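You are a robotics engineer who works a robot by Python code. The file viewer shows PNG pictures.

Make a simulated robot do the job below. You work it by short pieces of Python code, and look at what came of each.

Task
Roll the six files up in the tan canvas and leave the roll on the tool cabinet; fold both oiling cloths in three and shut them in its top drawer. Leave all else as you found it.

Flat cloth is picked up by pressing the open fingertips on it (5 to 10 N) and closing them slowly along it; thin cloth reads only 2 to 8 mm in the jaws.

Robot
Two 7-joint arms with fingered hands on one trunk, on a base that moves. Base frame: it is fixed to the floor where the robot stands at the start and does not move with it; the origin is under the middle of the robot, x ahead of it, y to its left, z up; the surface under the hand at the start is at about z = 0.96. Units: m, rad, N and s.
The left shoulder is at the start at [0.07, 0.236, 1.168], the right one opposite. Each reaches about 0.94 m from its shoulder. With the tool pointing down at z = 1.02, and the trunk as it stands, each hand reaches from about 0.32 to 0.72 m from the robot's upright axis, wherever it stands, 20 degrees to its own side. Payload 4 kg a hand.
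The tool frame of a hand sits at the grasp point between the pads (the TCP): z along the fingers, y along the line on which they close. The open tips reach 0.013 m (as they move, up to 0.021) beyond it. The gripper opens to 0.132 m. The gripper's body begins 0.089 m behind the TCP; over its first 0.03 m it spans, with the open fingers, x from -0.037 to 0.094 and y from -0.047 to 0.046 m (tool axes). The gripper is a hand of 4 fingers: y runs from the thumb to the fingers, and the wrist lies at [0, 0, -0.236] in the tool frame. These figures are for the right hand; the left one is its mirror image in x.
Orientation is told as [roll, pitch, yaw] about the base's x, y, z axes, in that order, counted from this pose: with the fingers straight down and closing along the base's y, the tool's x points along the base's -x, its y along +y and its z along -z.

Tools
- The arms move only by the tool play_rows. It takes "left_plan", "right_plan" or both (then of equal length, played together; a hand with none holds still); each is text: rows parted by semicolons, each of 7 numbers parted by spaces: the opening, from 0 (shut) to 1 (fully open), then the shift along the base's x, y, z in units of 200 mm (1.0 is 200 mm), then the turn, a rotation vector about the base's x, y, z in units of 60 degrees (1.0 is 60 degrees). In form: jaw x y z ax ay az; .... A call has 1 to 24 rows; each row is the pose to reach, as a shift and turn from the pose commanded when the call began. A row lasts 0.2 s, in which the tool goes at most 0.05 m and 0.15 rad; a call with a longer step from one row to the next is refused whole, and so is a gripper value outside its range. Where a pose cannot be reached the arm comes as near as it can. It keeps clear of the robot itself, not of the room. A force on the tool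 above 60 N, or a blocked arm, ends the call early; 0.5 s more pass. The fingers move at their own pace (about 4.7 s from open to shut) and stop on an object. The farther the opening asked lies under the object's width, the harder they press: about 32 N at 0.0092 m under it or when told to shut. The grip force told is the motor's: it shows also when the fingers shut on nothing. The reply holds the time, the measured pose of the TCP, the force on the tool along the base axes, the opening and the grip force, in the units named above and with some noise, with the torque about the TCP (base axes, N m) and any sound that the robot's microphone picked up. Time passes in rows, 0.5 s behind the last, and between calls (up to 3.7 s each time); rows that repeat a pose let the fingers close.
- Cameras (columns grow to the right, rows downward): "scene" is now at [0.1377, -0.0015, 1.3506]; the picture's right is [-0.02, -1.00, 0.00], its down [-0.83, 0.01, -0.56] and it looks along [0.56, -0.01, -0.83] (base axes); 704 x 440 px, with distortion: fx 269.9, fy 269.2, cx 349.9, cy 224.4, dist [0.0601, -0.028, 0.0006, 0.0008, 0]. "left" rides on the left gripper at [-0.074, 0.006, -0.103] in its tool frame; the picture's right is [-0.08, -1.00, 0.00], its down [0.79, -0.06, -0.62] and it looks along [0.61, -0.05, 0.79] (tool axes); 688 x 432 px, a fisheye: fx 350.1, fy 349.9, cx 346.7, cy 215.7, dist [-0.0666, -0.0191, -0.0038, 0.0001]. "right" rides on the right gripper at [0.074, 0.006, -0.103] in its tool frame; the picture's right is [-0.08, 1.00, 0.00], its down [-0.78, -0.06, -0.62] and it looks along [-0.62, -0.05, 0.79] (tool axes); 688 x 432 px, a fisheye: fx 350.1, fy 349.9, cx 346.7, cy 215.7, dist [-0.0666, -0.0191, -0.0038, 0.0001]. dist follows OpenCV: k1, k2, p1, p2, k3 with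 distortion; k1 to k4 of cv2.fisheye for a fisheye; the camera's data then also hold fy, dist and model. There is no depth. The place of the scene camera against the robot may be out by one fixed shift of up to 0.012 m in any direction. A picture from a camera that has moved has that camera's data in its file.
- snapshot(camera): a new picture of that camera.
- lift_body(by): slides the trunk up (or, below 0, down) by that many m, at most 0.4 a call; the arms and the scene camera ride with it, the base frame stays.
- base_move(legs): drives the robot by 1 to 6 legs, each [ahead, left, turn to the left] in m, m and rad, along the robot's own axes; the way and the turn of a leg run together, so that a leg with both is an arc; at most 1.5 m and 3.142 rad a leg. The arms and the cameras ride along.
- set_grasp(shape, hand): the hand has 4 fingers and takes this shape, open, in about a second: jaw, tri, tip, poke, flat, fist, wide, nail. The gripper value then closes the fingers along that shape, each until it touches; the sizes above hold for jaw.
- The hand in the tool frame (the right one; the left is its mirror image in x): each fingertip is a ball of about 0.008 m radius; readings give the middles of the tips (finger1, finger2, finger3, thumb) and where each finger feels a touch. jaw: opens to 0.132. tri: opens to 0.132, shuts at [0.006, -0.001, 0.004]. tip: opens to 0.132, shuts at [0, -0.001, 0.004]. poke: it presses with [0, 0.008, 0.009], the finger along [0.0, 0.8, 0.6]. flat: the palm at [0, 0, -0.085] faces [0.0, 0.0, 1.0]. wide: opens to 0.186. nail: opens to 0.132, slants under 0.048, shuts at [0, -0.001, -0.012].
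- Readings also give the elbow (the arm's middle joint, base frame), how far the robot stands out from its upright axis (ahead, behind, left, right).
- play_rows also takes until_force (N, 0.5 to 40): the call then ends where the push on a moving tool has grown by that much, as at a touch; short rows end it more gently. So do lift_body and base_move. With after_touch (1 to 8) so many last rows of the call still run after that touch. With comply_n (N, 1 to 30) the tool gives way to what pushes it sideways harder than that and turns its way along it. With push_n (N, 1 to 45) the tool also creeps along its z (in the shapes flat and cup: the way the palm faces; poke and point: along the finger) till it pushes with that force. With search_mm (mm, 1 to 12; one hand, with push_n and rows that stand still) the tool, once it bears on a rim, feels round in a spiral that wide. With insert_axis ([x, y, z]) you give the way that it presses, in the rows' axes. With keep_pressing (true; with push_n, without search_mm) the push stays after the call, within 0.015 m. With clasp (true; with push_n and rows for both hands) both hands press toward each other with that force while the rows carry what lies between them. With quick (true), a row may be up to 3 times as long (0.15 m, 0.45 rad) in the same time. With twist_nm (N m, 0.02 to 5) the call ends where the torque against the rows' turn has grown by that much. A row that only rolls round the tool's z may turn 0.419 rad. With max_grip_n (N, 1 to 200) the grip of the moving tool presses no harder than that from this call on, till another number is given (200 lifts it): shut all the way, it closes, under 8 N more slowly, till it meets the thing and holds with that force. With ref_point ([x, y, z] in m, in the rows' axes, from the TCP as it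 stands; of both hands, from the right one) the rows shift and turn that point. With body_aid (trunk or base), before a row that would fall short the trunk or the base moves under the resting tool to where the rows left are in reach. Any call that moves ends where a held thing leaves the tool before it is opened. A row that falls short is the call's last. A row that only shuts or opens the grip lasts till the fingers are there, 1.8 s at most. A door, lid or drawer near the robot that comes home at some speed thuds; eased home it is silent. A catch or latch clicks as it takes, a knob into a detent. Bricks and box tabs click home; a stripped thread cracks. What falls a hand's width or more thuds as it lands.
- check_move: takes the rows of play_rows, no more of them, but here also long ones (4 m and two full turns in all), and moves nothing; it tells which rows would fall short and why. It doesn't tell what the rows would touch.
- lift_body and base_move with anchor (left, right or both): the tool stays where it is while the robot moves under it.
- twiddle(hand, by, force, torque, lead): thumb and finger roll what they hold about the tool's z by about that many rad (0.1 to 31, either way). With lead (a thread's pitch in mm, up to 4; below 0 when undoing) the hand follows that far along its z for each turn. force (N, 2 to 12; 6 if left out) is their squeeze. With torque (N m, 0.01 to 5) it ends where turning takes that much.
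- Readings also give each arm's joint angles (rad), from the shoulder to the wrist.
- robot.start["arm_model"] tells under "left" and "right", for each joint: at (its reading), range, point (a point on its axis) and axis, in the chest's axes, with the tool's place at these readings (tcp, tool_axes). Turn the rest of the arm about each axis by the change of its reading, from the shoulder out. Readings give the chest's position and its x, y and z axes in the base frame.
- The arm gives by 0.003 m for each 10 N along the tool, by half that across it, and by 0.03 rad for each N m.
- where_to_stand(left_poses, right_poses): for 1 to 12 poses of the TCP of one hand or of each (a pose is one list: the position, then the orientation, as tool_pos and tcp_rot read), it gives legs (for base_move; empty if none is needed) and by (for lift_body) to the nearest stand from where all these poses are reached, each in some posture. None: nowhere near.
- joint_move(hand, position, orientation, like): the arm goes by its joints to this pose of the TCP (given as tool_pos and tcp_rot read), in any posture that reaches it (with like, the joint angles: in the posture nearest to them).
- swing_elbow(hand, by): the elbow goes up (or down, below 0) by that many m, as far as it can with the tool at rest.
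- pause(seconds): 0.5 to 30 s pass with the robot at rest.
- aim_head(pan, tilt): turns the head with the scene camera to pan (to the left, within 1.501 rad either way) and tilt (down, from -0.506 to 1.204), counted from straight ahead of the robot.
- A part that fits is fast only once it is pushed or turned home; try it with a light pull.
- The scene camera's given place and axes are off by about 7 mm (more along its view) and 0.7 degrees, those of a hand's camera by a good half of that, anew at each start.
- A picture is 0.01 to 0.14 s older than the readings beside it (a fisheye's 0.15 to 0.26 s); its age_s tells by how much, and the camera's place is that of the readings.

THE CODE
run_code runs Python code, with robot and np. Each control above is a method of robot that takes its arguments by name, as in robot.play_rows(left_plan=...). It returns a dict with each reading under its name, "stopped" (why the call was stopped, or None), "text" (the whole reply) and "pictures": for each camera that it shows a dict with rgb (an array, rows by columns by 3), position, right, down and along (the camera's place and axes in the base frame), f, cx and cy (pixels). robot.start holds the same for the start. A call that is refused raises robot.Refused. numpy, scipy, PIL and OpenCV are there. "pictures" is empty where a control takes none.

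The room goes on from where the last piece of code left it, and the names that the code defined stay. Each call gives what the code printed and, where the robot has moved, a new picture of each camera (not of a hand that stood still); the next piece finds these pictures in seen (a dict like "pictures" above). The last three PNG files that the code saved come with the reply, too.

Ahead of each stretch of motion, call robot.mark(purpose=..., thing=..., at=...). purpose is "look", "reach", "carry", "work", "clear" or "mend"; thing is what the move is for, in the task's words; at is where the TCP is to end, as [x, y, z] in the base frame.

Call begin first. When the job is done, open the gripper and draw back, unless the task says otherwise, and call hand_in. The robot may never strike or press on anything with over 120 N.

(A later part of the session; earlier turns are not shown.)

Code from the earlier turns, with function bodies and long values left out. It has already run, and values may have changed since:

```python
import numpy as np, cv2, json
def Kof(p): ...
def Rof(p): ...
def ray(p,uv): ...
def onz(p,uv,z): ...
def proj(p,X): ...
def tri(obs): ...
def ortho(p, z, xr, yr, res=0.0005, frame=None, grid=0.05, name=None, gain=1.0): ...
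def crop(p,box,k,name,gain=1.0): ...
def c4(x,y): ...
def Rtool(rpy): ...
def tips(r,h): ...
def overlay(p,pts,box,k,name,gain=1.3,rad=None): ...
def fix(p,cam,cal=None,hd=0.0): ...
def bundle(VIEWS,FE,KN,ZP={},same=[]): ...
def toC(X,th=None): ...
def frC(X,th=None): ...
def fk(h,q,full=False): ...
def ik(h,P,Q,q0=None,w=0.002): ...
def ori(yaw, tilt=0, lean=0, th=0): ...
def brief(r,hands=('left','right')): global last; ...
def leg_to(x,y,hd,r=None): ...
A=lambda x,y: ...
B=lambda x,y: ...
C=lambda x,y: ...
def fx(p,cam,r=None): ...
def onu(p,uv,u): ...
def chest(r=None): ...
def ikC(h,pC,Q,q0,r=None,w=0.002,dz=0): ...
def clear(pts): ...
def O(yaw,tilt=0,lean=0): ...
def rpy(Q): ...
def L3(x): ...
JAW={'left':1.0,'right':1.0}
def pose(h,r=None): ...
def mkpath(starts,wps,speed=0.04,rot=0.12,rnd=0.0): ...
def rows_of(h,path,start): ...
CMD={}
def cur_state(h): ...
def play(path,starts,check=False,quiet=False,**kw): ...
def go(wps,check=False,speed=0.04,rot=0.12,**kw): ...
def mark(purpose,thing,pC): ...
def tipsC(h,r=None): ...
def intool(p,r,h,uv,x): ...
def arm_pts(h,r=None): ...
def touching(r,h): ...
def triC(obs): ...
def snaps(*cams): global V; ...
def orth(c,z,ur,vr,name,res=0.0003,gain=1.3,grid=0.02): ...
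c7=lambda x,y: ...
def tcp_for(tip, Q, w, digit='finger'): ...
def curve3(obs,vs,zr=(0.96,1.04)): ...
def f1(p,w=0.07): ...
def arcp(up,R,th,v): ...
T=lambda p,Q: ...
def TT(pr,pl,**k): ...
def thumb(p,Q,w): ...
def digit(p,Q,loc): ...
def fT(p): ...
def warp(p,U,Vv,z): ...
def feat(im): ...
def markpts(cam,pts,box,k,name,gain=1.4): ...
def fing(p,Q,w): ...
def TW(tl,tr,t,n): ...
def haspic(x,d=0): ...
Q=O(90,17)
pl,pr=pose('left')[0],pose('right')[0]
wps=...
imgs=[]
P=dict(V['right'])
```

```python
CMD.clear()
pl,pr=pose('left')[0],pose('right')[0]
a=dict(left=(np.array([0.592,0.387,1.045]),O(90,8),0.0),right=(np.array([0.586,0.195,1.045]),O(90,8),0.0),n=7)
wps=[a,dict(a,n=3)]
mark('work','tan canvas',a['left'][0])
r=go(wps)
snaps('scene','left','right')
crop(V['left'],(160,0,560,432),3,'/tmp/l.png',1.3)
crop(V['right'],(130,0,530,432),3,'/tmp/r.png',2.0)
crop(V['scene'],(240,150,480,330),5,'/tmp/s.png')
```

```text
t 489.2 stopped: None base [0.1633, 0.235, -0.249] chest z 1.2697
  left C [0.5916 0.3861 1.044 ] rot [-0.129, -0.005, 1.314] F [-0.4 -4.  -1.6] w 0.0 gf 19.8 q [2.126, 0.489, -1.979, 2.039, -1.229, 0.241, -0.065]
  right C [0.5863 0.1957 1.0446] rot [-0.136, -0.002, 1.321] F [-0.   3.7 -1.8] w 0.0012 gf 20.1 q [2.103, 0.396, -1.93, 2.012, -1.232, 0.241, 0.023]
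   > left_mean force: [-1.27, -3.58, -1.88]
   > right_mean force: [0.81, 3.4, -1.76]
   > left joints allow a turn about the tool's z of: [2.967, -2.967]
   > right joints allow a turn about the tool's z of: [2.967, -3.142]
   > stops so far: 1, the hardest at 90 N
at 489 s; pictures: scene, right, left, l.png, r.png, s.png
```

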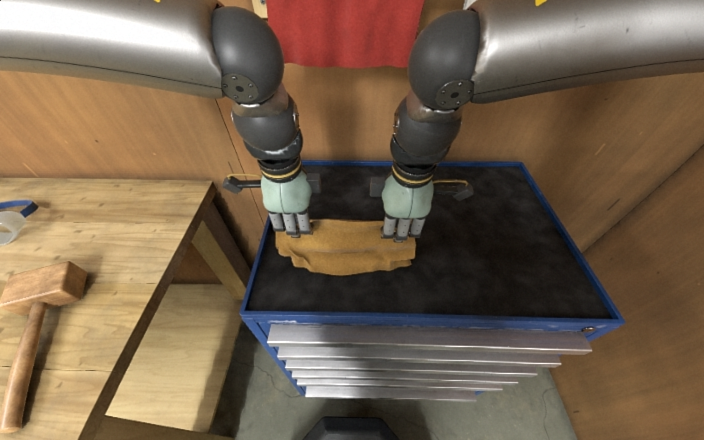

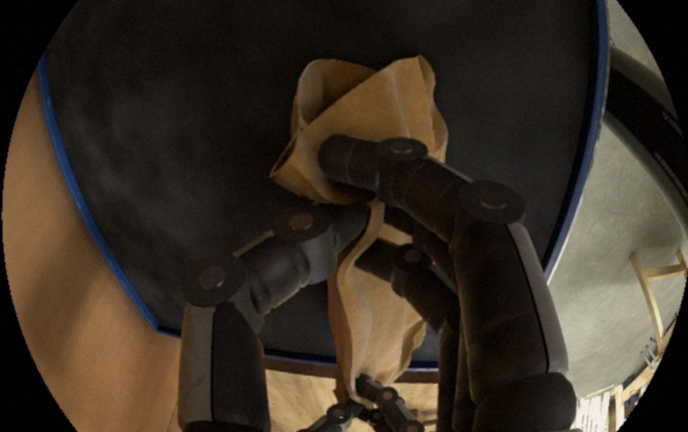

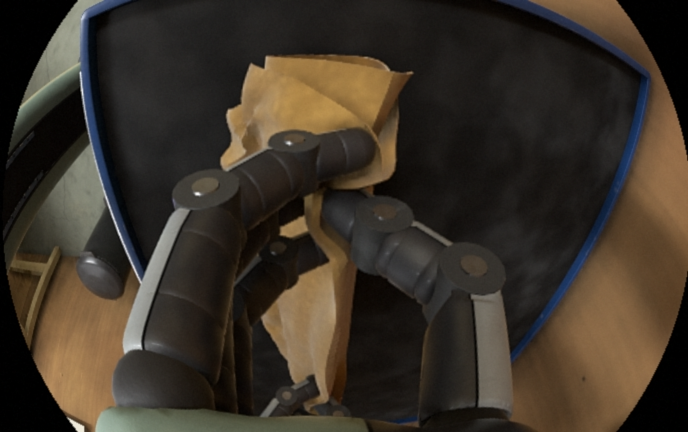

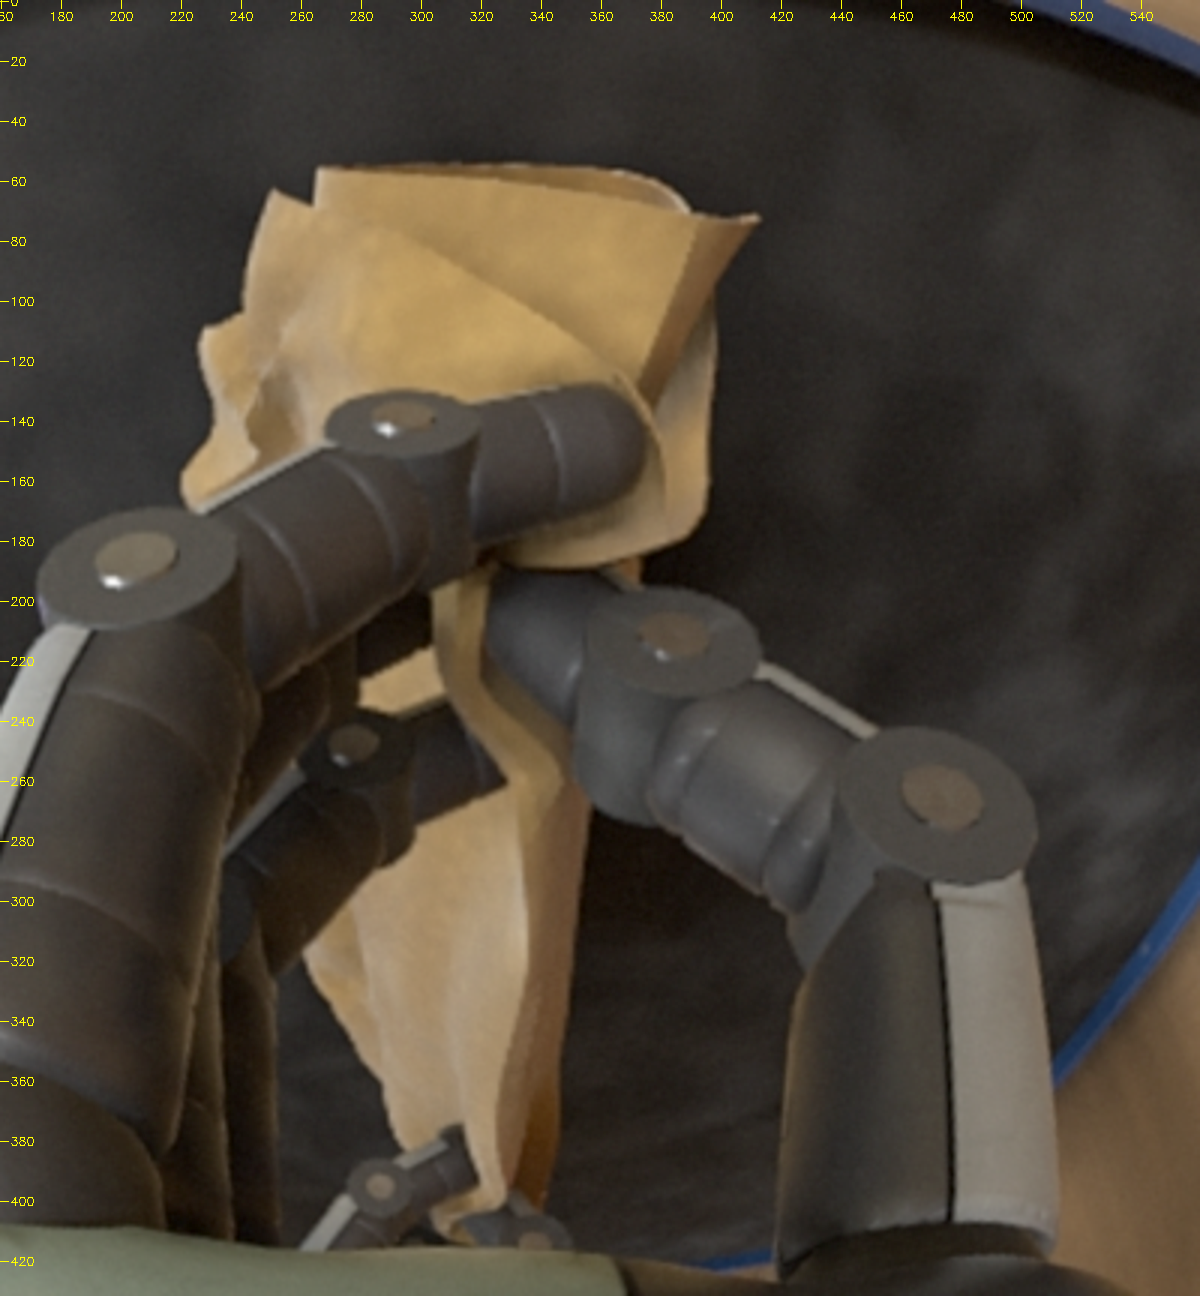

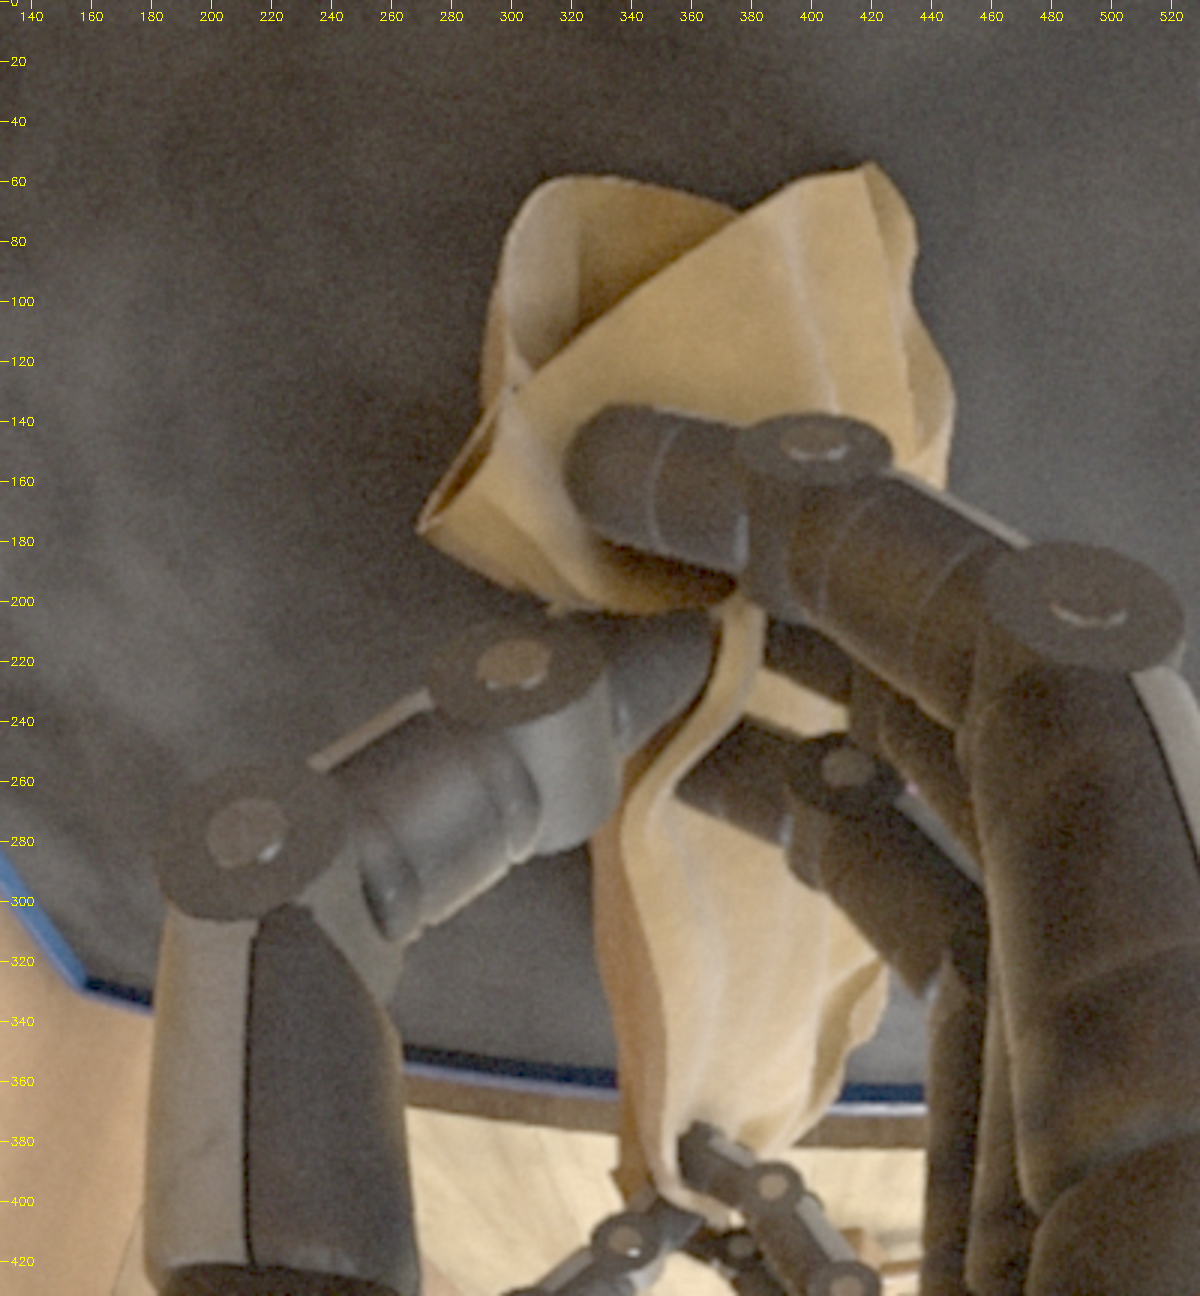

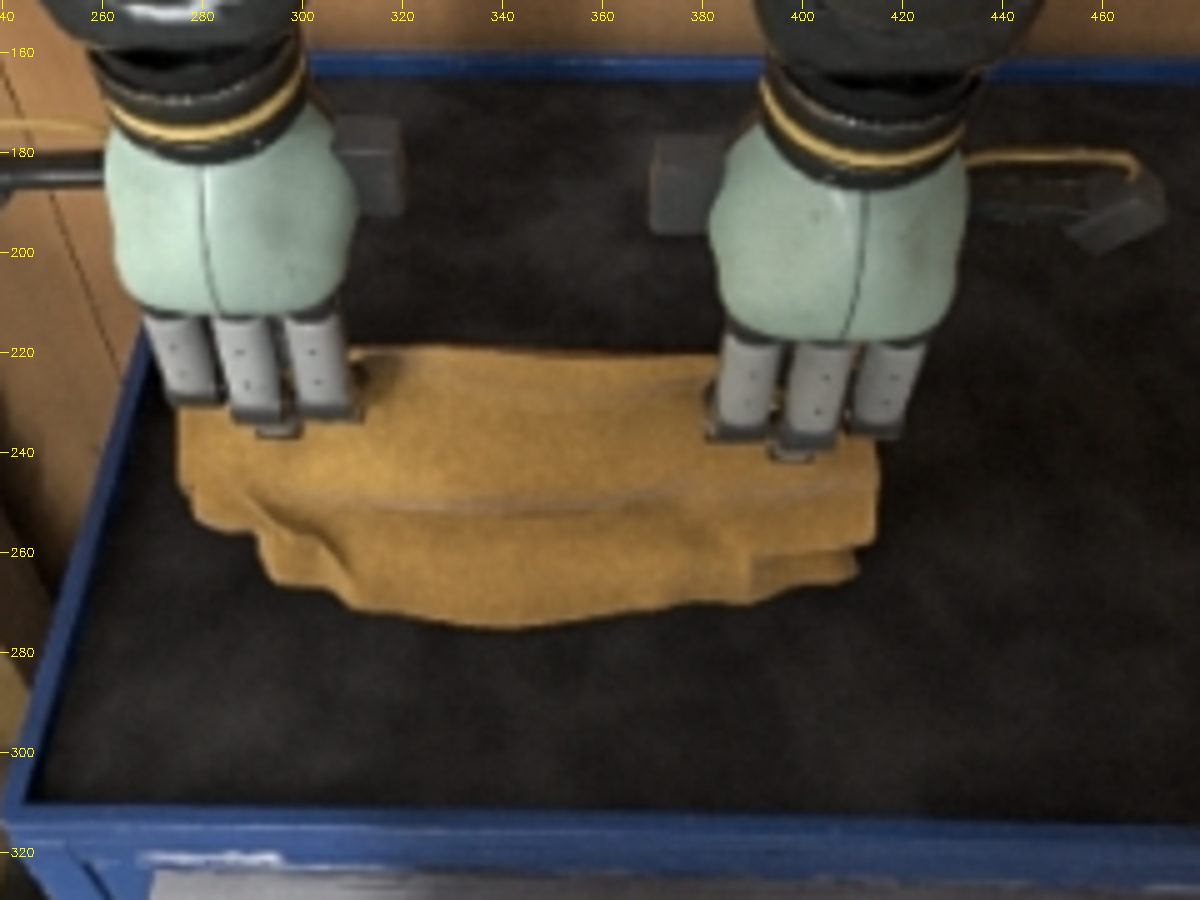

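```python
a=dict(left=(np.array([0.63,0.385,1.072]),O(90,8),0.0),right=(np.array([0.627,0.197,1.072]),O(90,8),0.0),n=4)
b=dict(left=(np.array([0.690,0.384,1.088]),O(90,10),0.0),right=(np.array([0.690,0.198,1.088]),O(90,10),0.0),n=6)
wps=[a,b,dict(b,n=2)]
c=go(wps,check=True)
mark('work','tan canvas',b['left'][0])
r=go(wps)
snaps('scene','left','right')
crop(V['left'],(160,0,560,432),3,'/tmp/l.png',1.3)
crop(V['right'],(130,0,530,432),3,'/tmp/r.png',2.0)
crop(V['scene'],(250,120,470,290),6,'/tmp/s.png')
```

```text
12 rows; every row is in reach
left fingertips at the last pose, as now bent (base frame): [[0.773, 0.223, 1.087], [0.752, 0.205, 1.078], [0.754, 0.181, 1.084], [0.766, 0.201, 1.088]]
right fingertips at the last pose, as now bent (base frame): [[0.714, -0.002, 1.087], [0.706, 0.024, 1.08], [0.72, 0.044, 1.084], [0.72, 0.02, 1.088]]
t 492.0 stopped: None base [0.1633, 0.235, -0.249] chest z 1.2694
  left C [0.6898 0.384  1.0881] rot [-0.168, -0.005, 1.32] F [-0.3 -1.  -1.7] w 0.0 gf 20.2 q [2.154, 0.372, -2.028, 1.66, -1.244, 0.353, -0.318]
  right C [0.6902 0.1974 1.0884] rot [-0.169, 0.001, 1.323] F [-0.2  1.  -1.7] w 0.0012 gf 19.9 q [2.135, 0.284, -1.998, 1.609, -1.246, 0.361, -0.271]
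   > left_mean force: [-0.31, -1.05, -1.78]
   > right_mean force: [0.2, 0.86, -1.58]
   > left joints allow a turn about the tool's z of: [2.793, -3.316]
   > right joints allow a turn about the tool's z of: [3.316, -2.967]
   > stops so far: 1, the hardest at 90 N
at 493 s; pictures: scene, right, left, l.png, r.png, s.png
```

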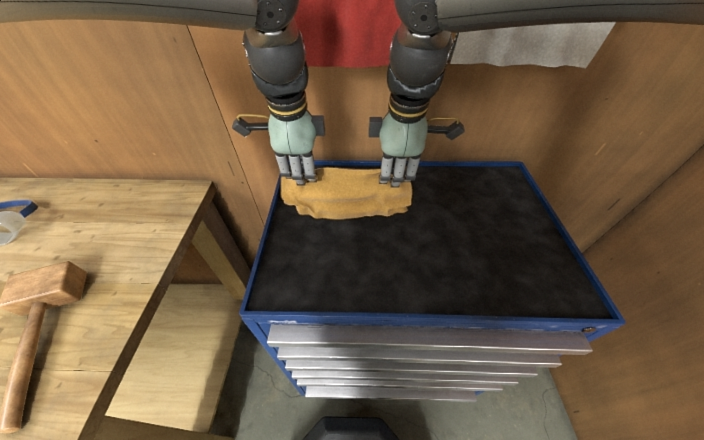

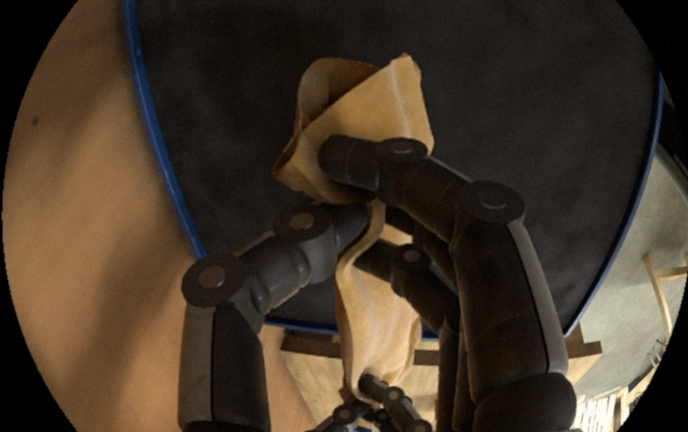

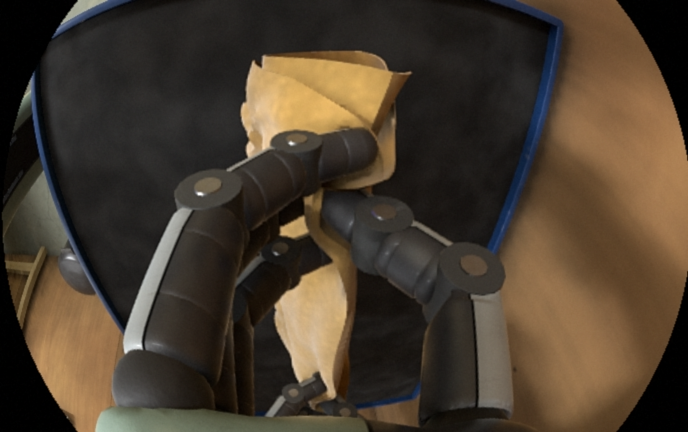

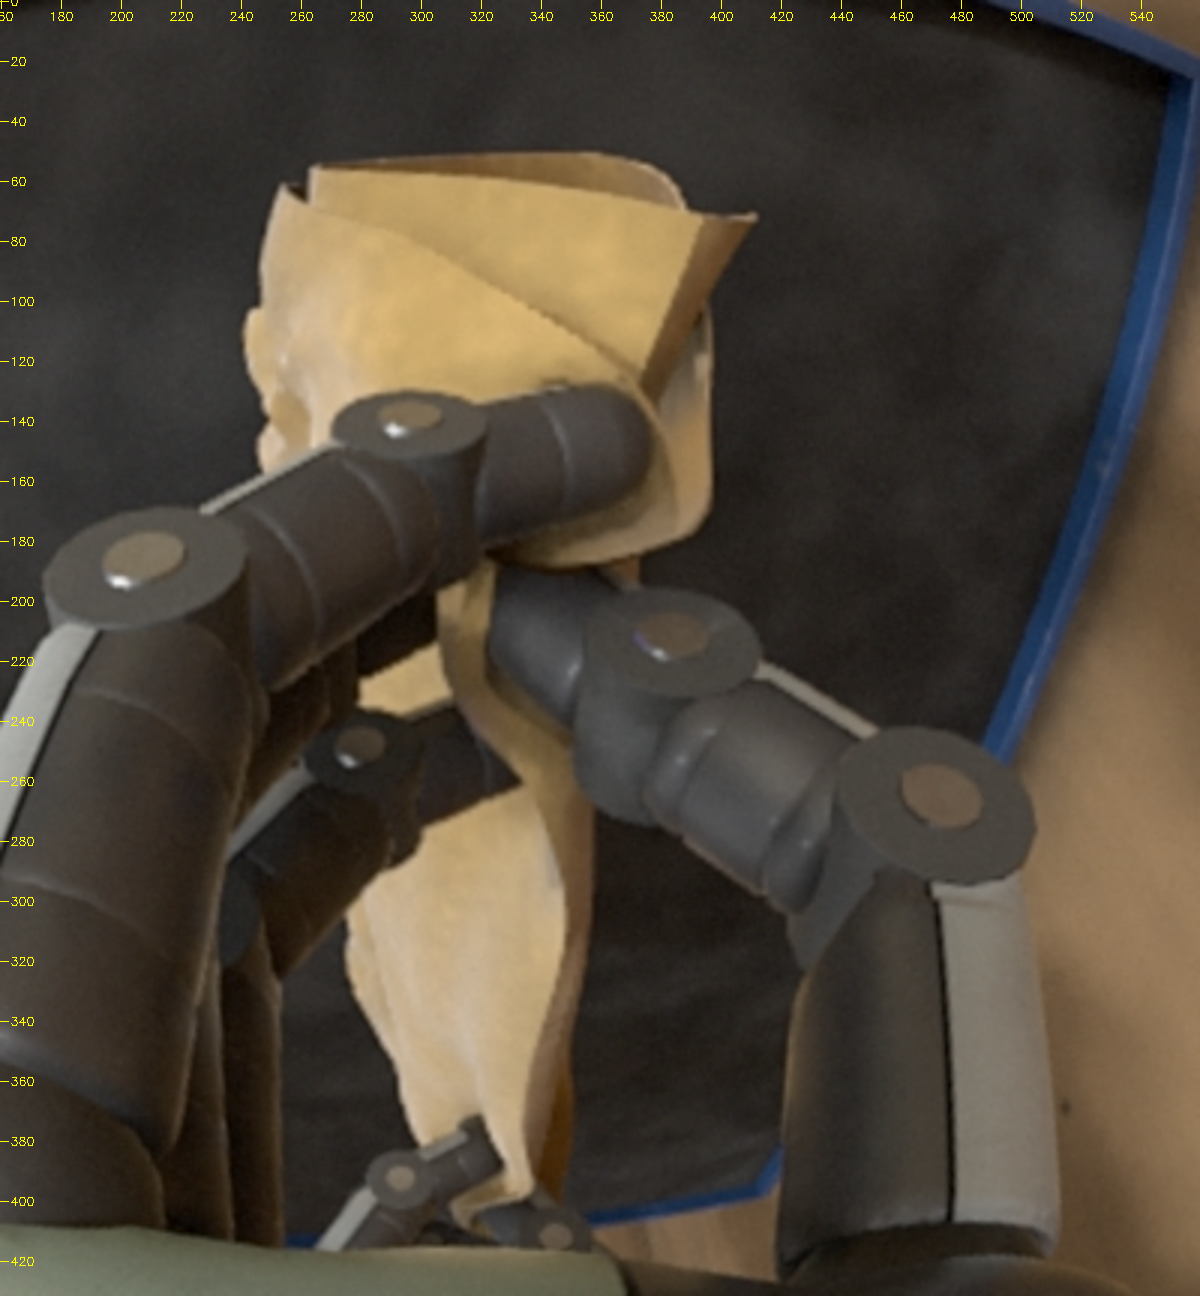

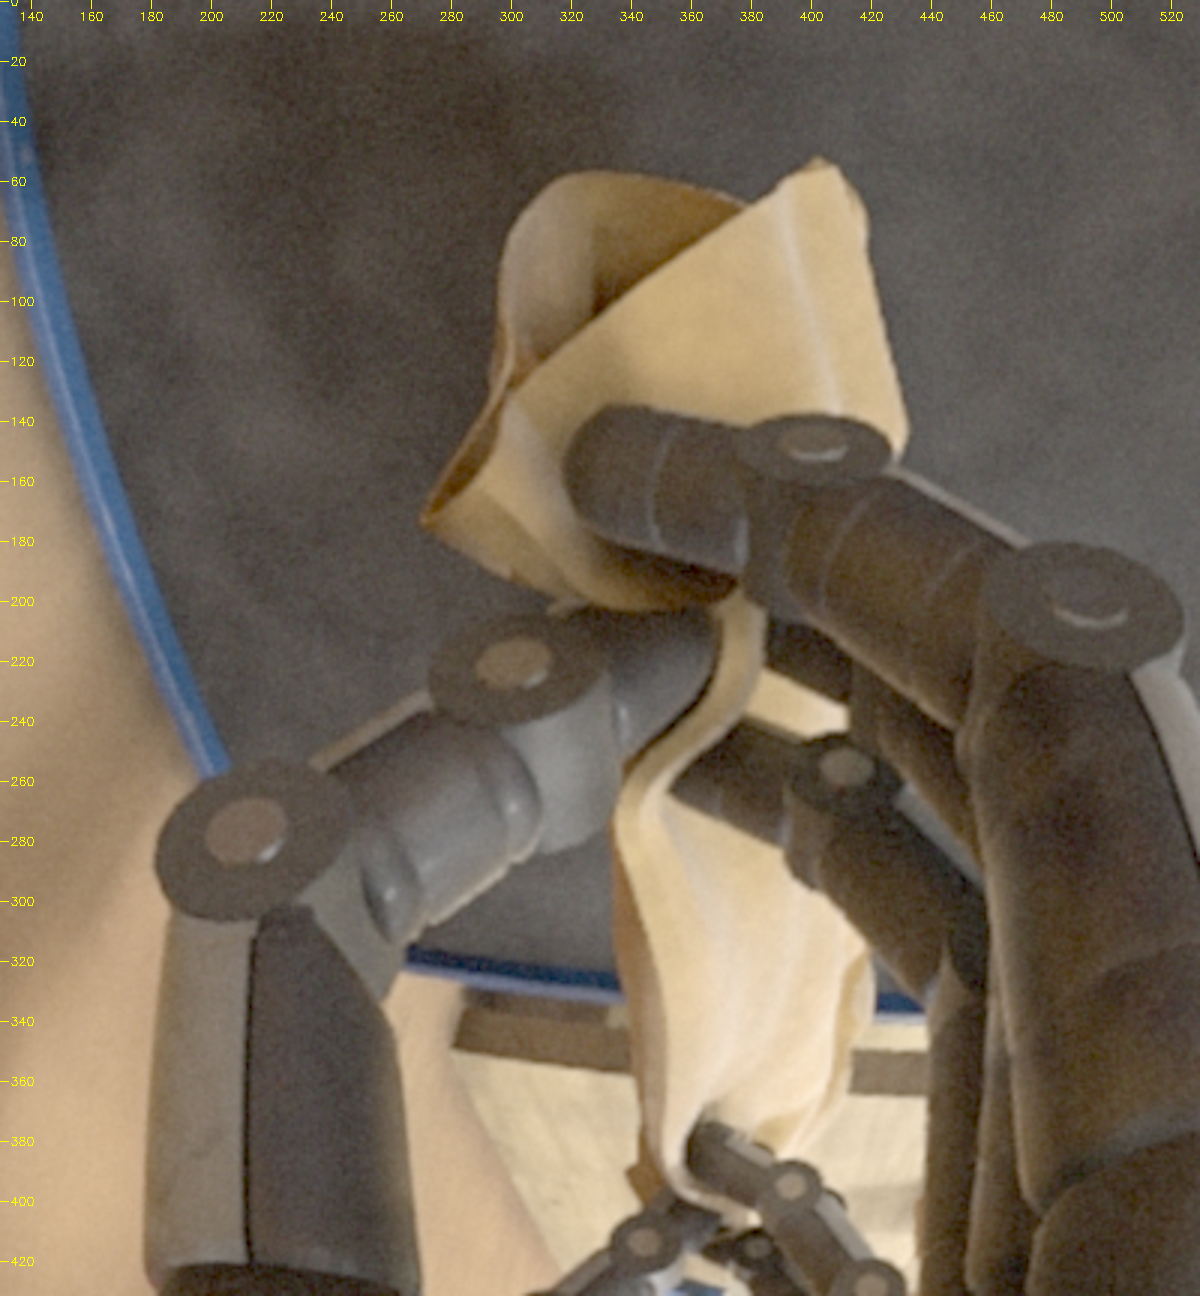

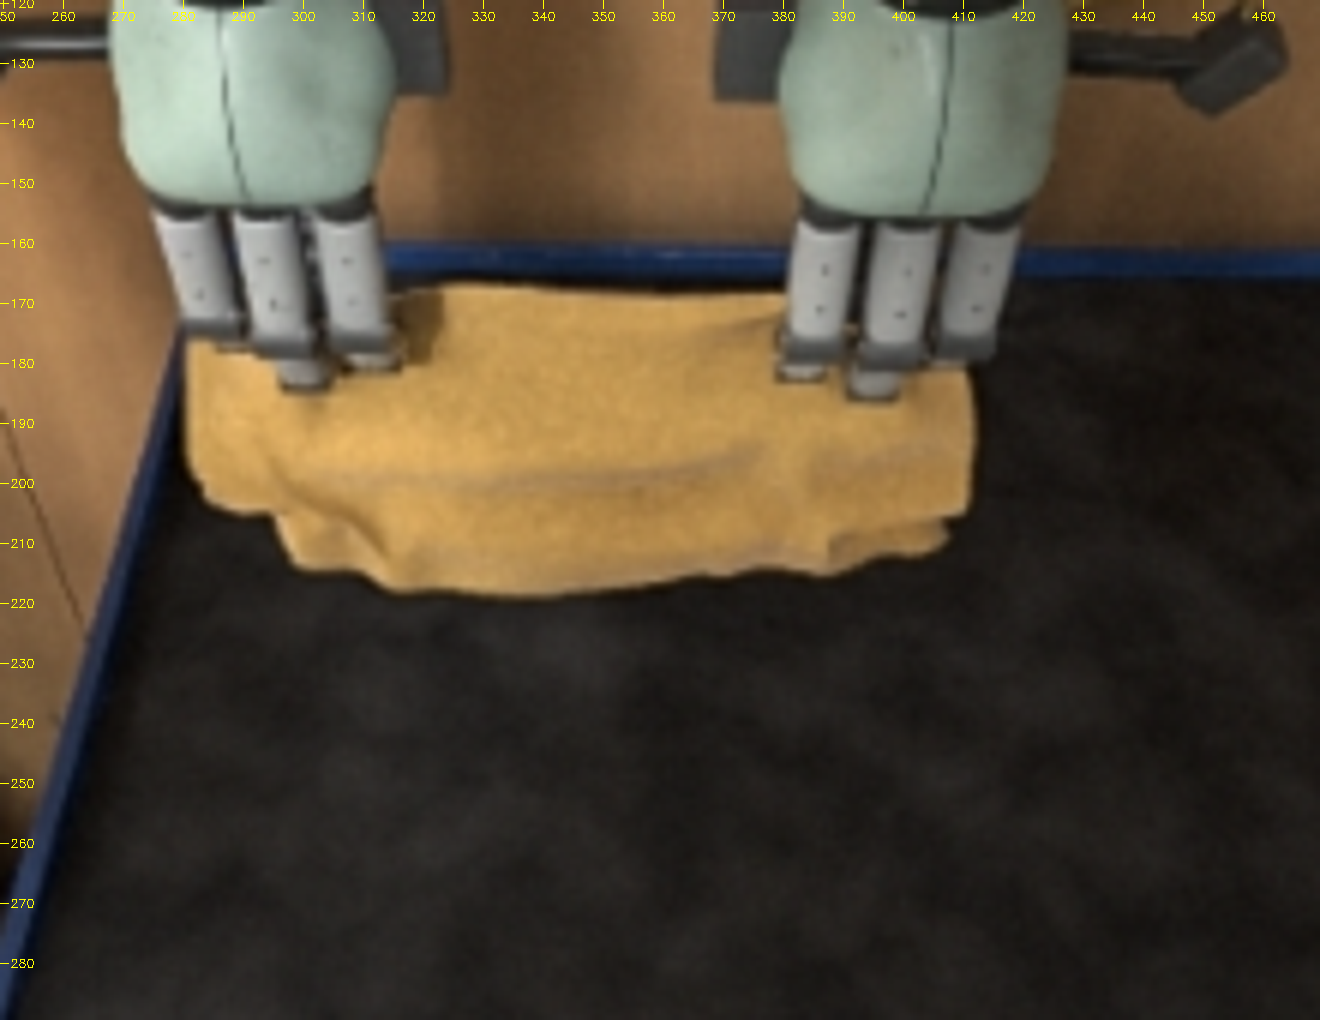

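```python
pts=[]
for uv in ((340,219),(299,214),(407,210),(385,215)):
    row=[toC(onz(V['scene'],uv,z)) for z in (0.97,0.98,0.99,1.0,1.01,1.02,1.03)]
    print(uv,[np.round(p,3).tolist() for p in row[::2]])
    pts+=row
markpts('left',pts,(200,30,440,432),3,'/tmp/l.png')
markpts('right',pts,(280,30,520,432),3,'/tmp/r.png')
for uv in ((345,168),(335,200)):
    print(uv,[np.round(toC(onu(V['scene'],uv,u)),3).tolist() for u in (0.66,0.675,0.69,0.70)])
```

```text
(340, 219) [[0.671, 0.308, 0.97], [0.654, 0.307, 0.99], [0.636, 0.306, 1.01], [0.618, 0.304, 1.03]]
(299, 214) [[0.685, 0.407, 0.97], [0.667, 0.402, 0.99], [0.649, 0.396, 1.01], [0.631, 0.391, 1.03]]
(407, 210) [[0.704, 0.147, 0.97], [0.685, 0.152, 0.99], [0.666, 0.158, 1.01], [0.647, 0.163, 1.03]]
(385, 215) [[0.686, 0.201, 0.97], [0.668, 0.204, 0.99], [0.65, 0.207, 1.01], [0.631, 0.211, 1.03]]
(345, 168) [[0.567, 0.448, 1.129], [0.581, 0.453, 1.117], [0.595, 0.457, 1.105], [0.605, 0.46, 1.097]]
(335, 200) [[0.561, 0.47, 1.044], [0.575, 0.475, 1.029], [0.59, 0.48, 1.014], [0.599, 0.484, 1.004]]
at 493 s; pictures: l.png, r.png
```

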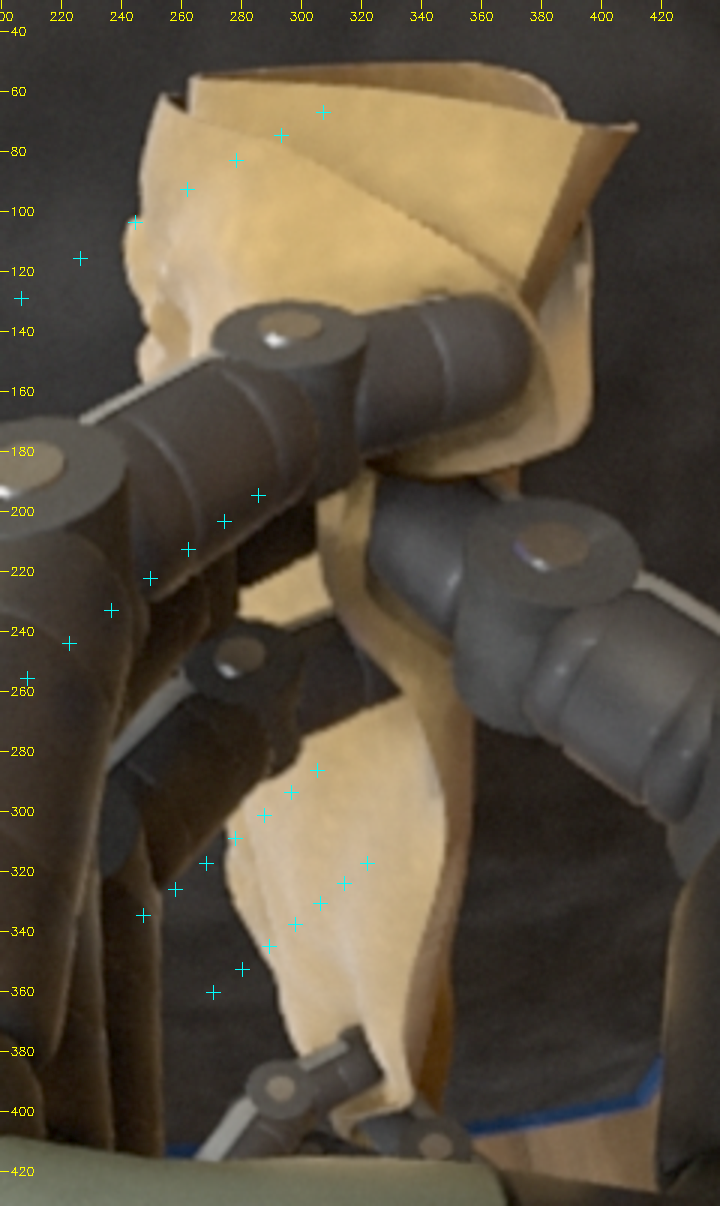

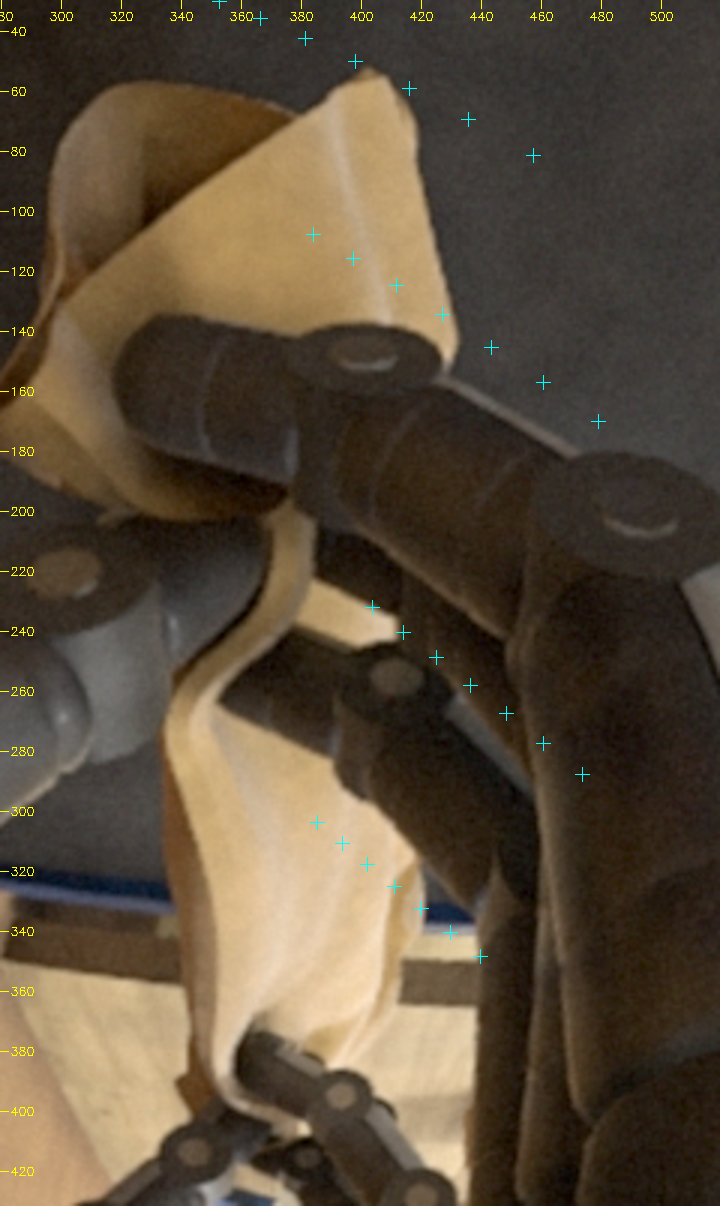

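```python
def HP(u,z,t,n,du=0.0):
    return dict(left=(np.array([u+du,0.384,z]),O(90,t),0.0),right=(np.array([u-du,0.198,z]),O(90,t),0.0),n=n)
wps=[HP(0.700,1.060,12,3),HP(0.692,1.048,14,2),HP(0.66,1.042,16,4),HP(0.615,1.036,18,5),HP(0.615,1.036,18,2)]
c=go(wps,check=True)
mark('work','tan canvas',wps[-1]['left'][0])
r=go(wps)
snaps('scene','left','right')
crop(V['left'],(160,0,560,432),3,'/tmp/l.png',1.3)
crop(V['right'],(130,0,530,432),3,'/tmp/r.png',2.0)
crop(V['scene'],(250,150,470,320),6,'/tmp/s.png')
```

```text
16 rows; every row is in reach
left fingertips at the last pose, as now bent (base frame): [[0.701, 0.242, 1.036], [0.68, 0.223, 1.025], [0.683, 0.199, 1.032], [0.693, 0.22, 1.036]]
right fingertips at the last pose, as now bent (base frame): [[0.641, 0.017, 1.035], [0.635, 0.042, 1.026], [0.648, 0.063, 1.032], [0.648, 0.039, 1.037]]
t 496.0 stopped: None base [0.1633, 0.235, -0.249] chest z 1.2695
  left C [0.6156 0.3843 1.036 ] rot [-0.306, -0.004, 1.314] F [ 0.1 -1.9 -1.3] w 0.0 gf 20.1 q [2.126, 0.483, -2.012, 2.101, -1.183, 0.028, -0.003]
  right C [0.6153 0.1979 1.0357] rot [-0.308, -0.002, 1.323] F [ 0.1  1.4 -1.5] w 0.0012 gf 20.0 q [2.103, 0.377, -1.974, 2.053, -1.192, 0.037, 0.07]
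   > left_mean force: [-0.36, -1.62, -1.38]
   > right_mean force: [0.16, 1.27, -1.45]
   > left joints allow a turn about the tool's z of: [3.142, -2.967]
   > right joints allow a turn about the tool's z of: [2.967, -3.142]
   > stops so far: 1, the hardest at 90 N
at 496 s; pictures: scene, right, left, l.png, r.png, s.png
```

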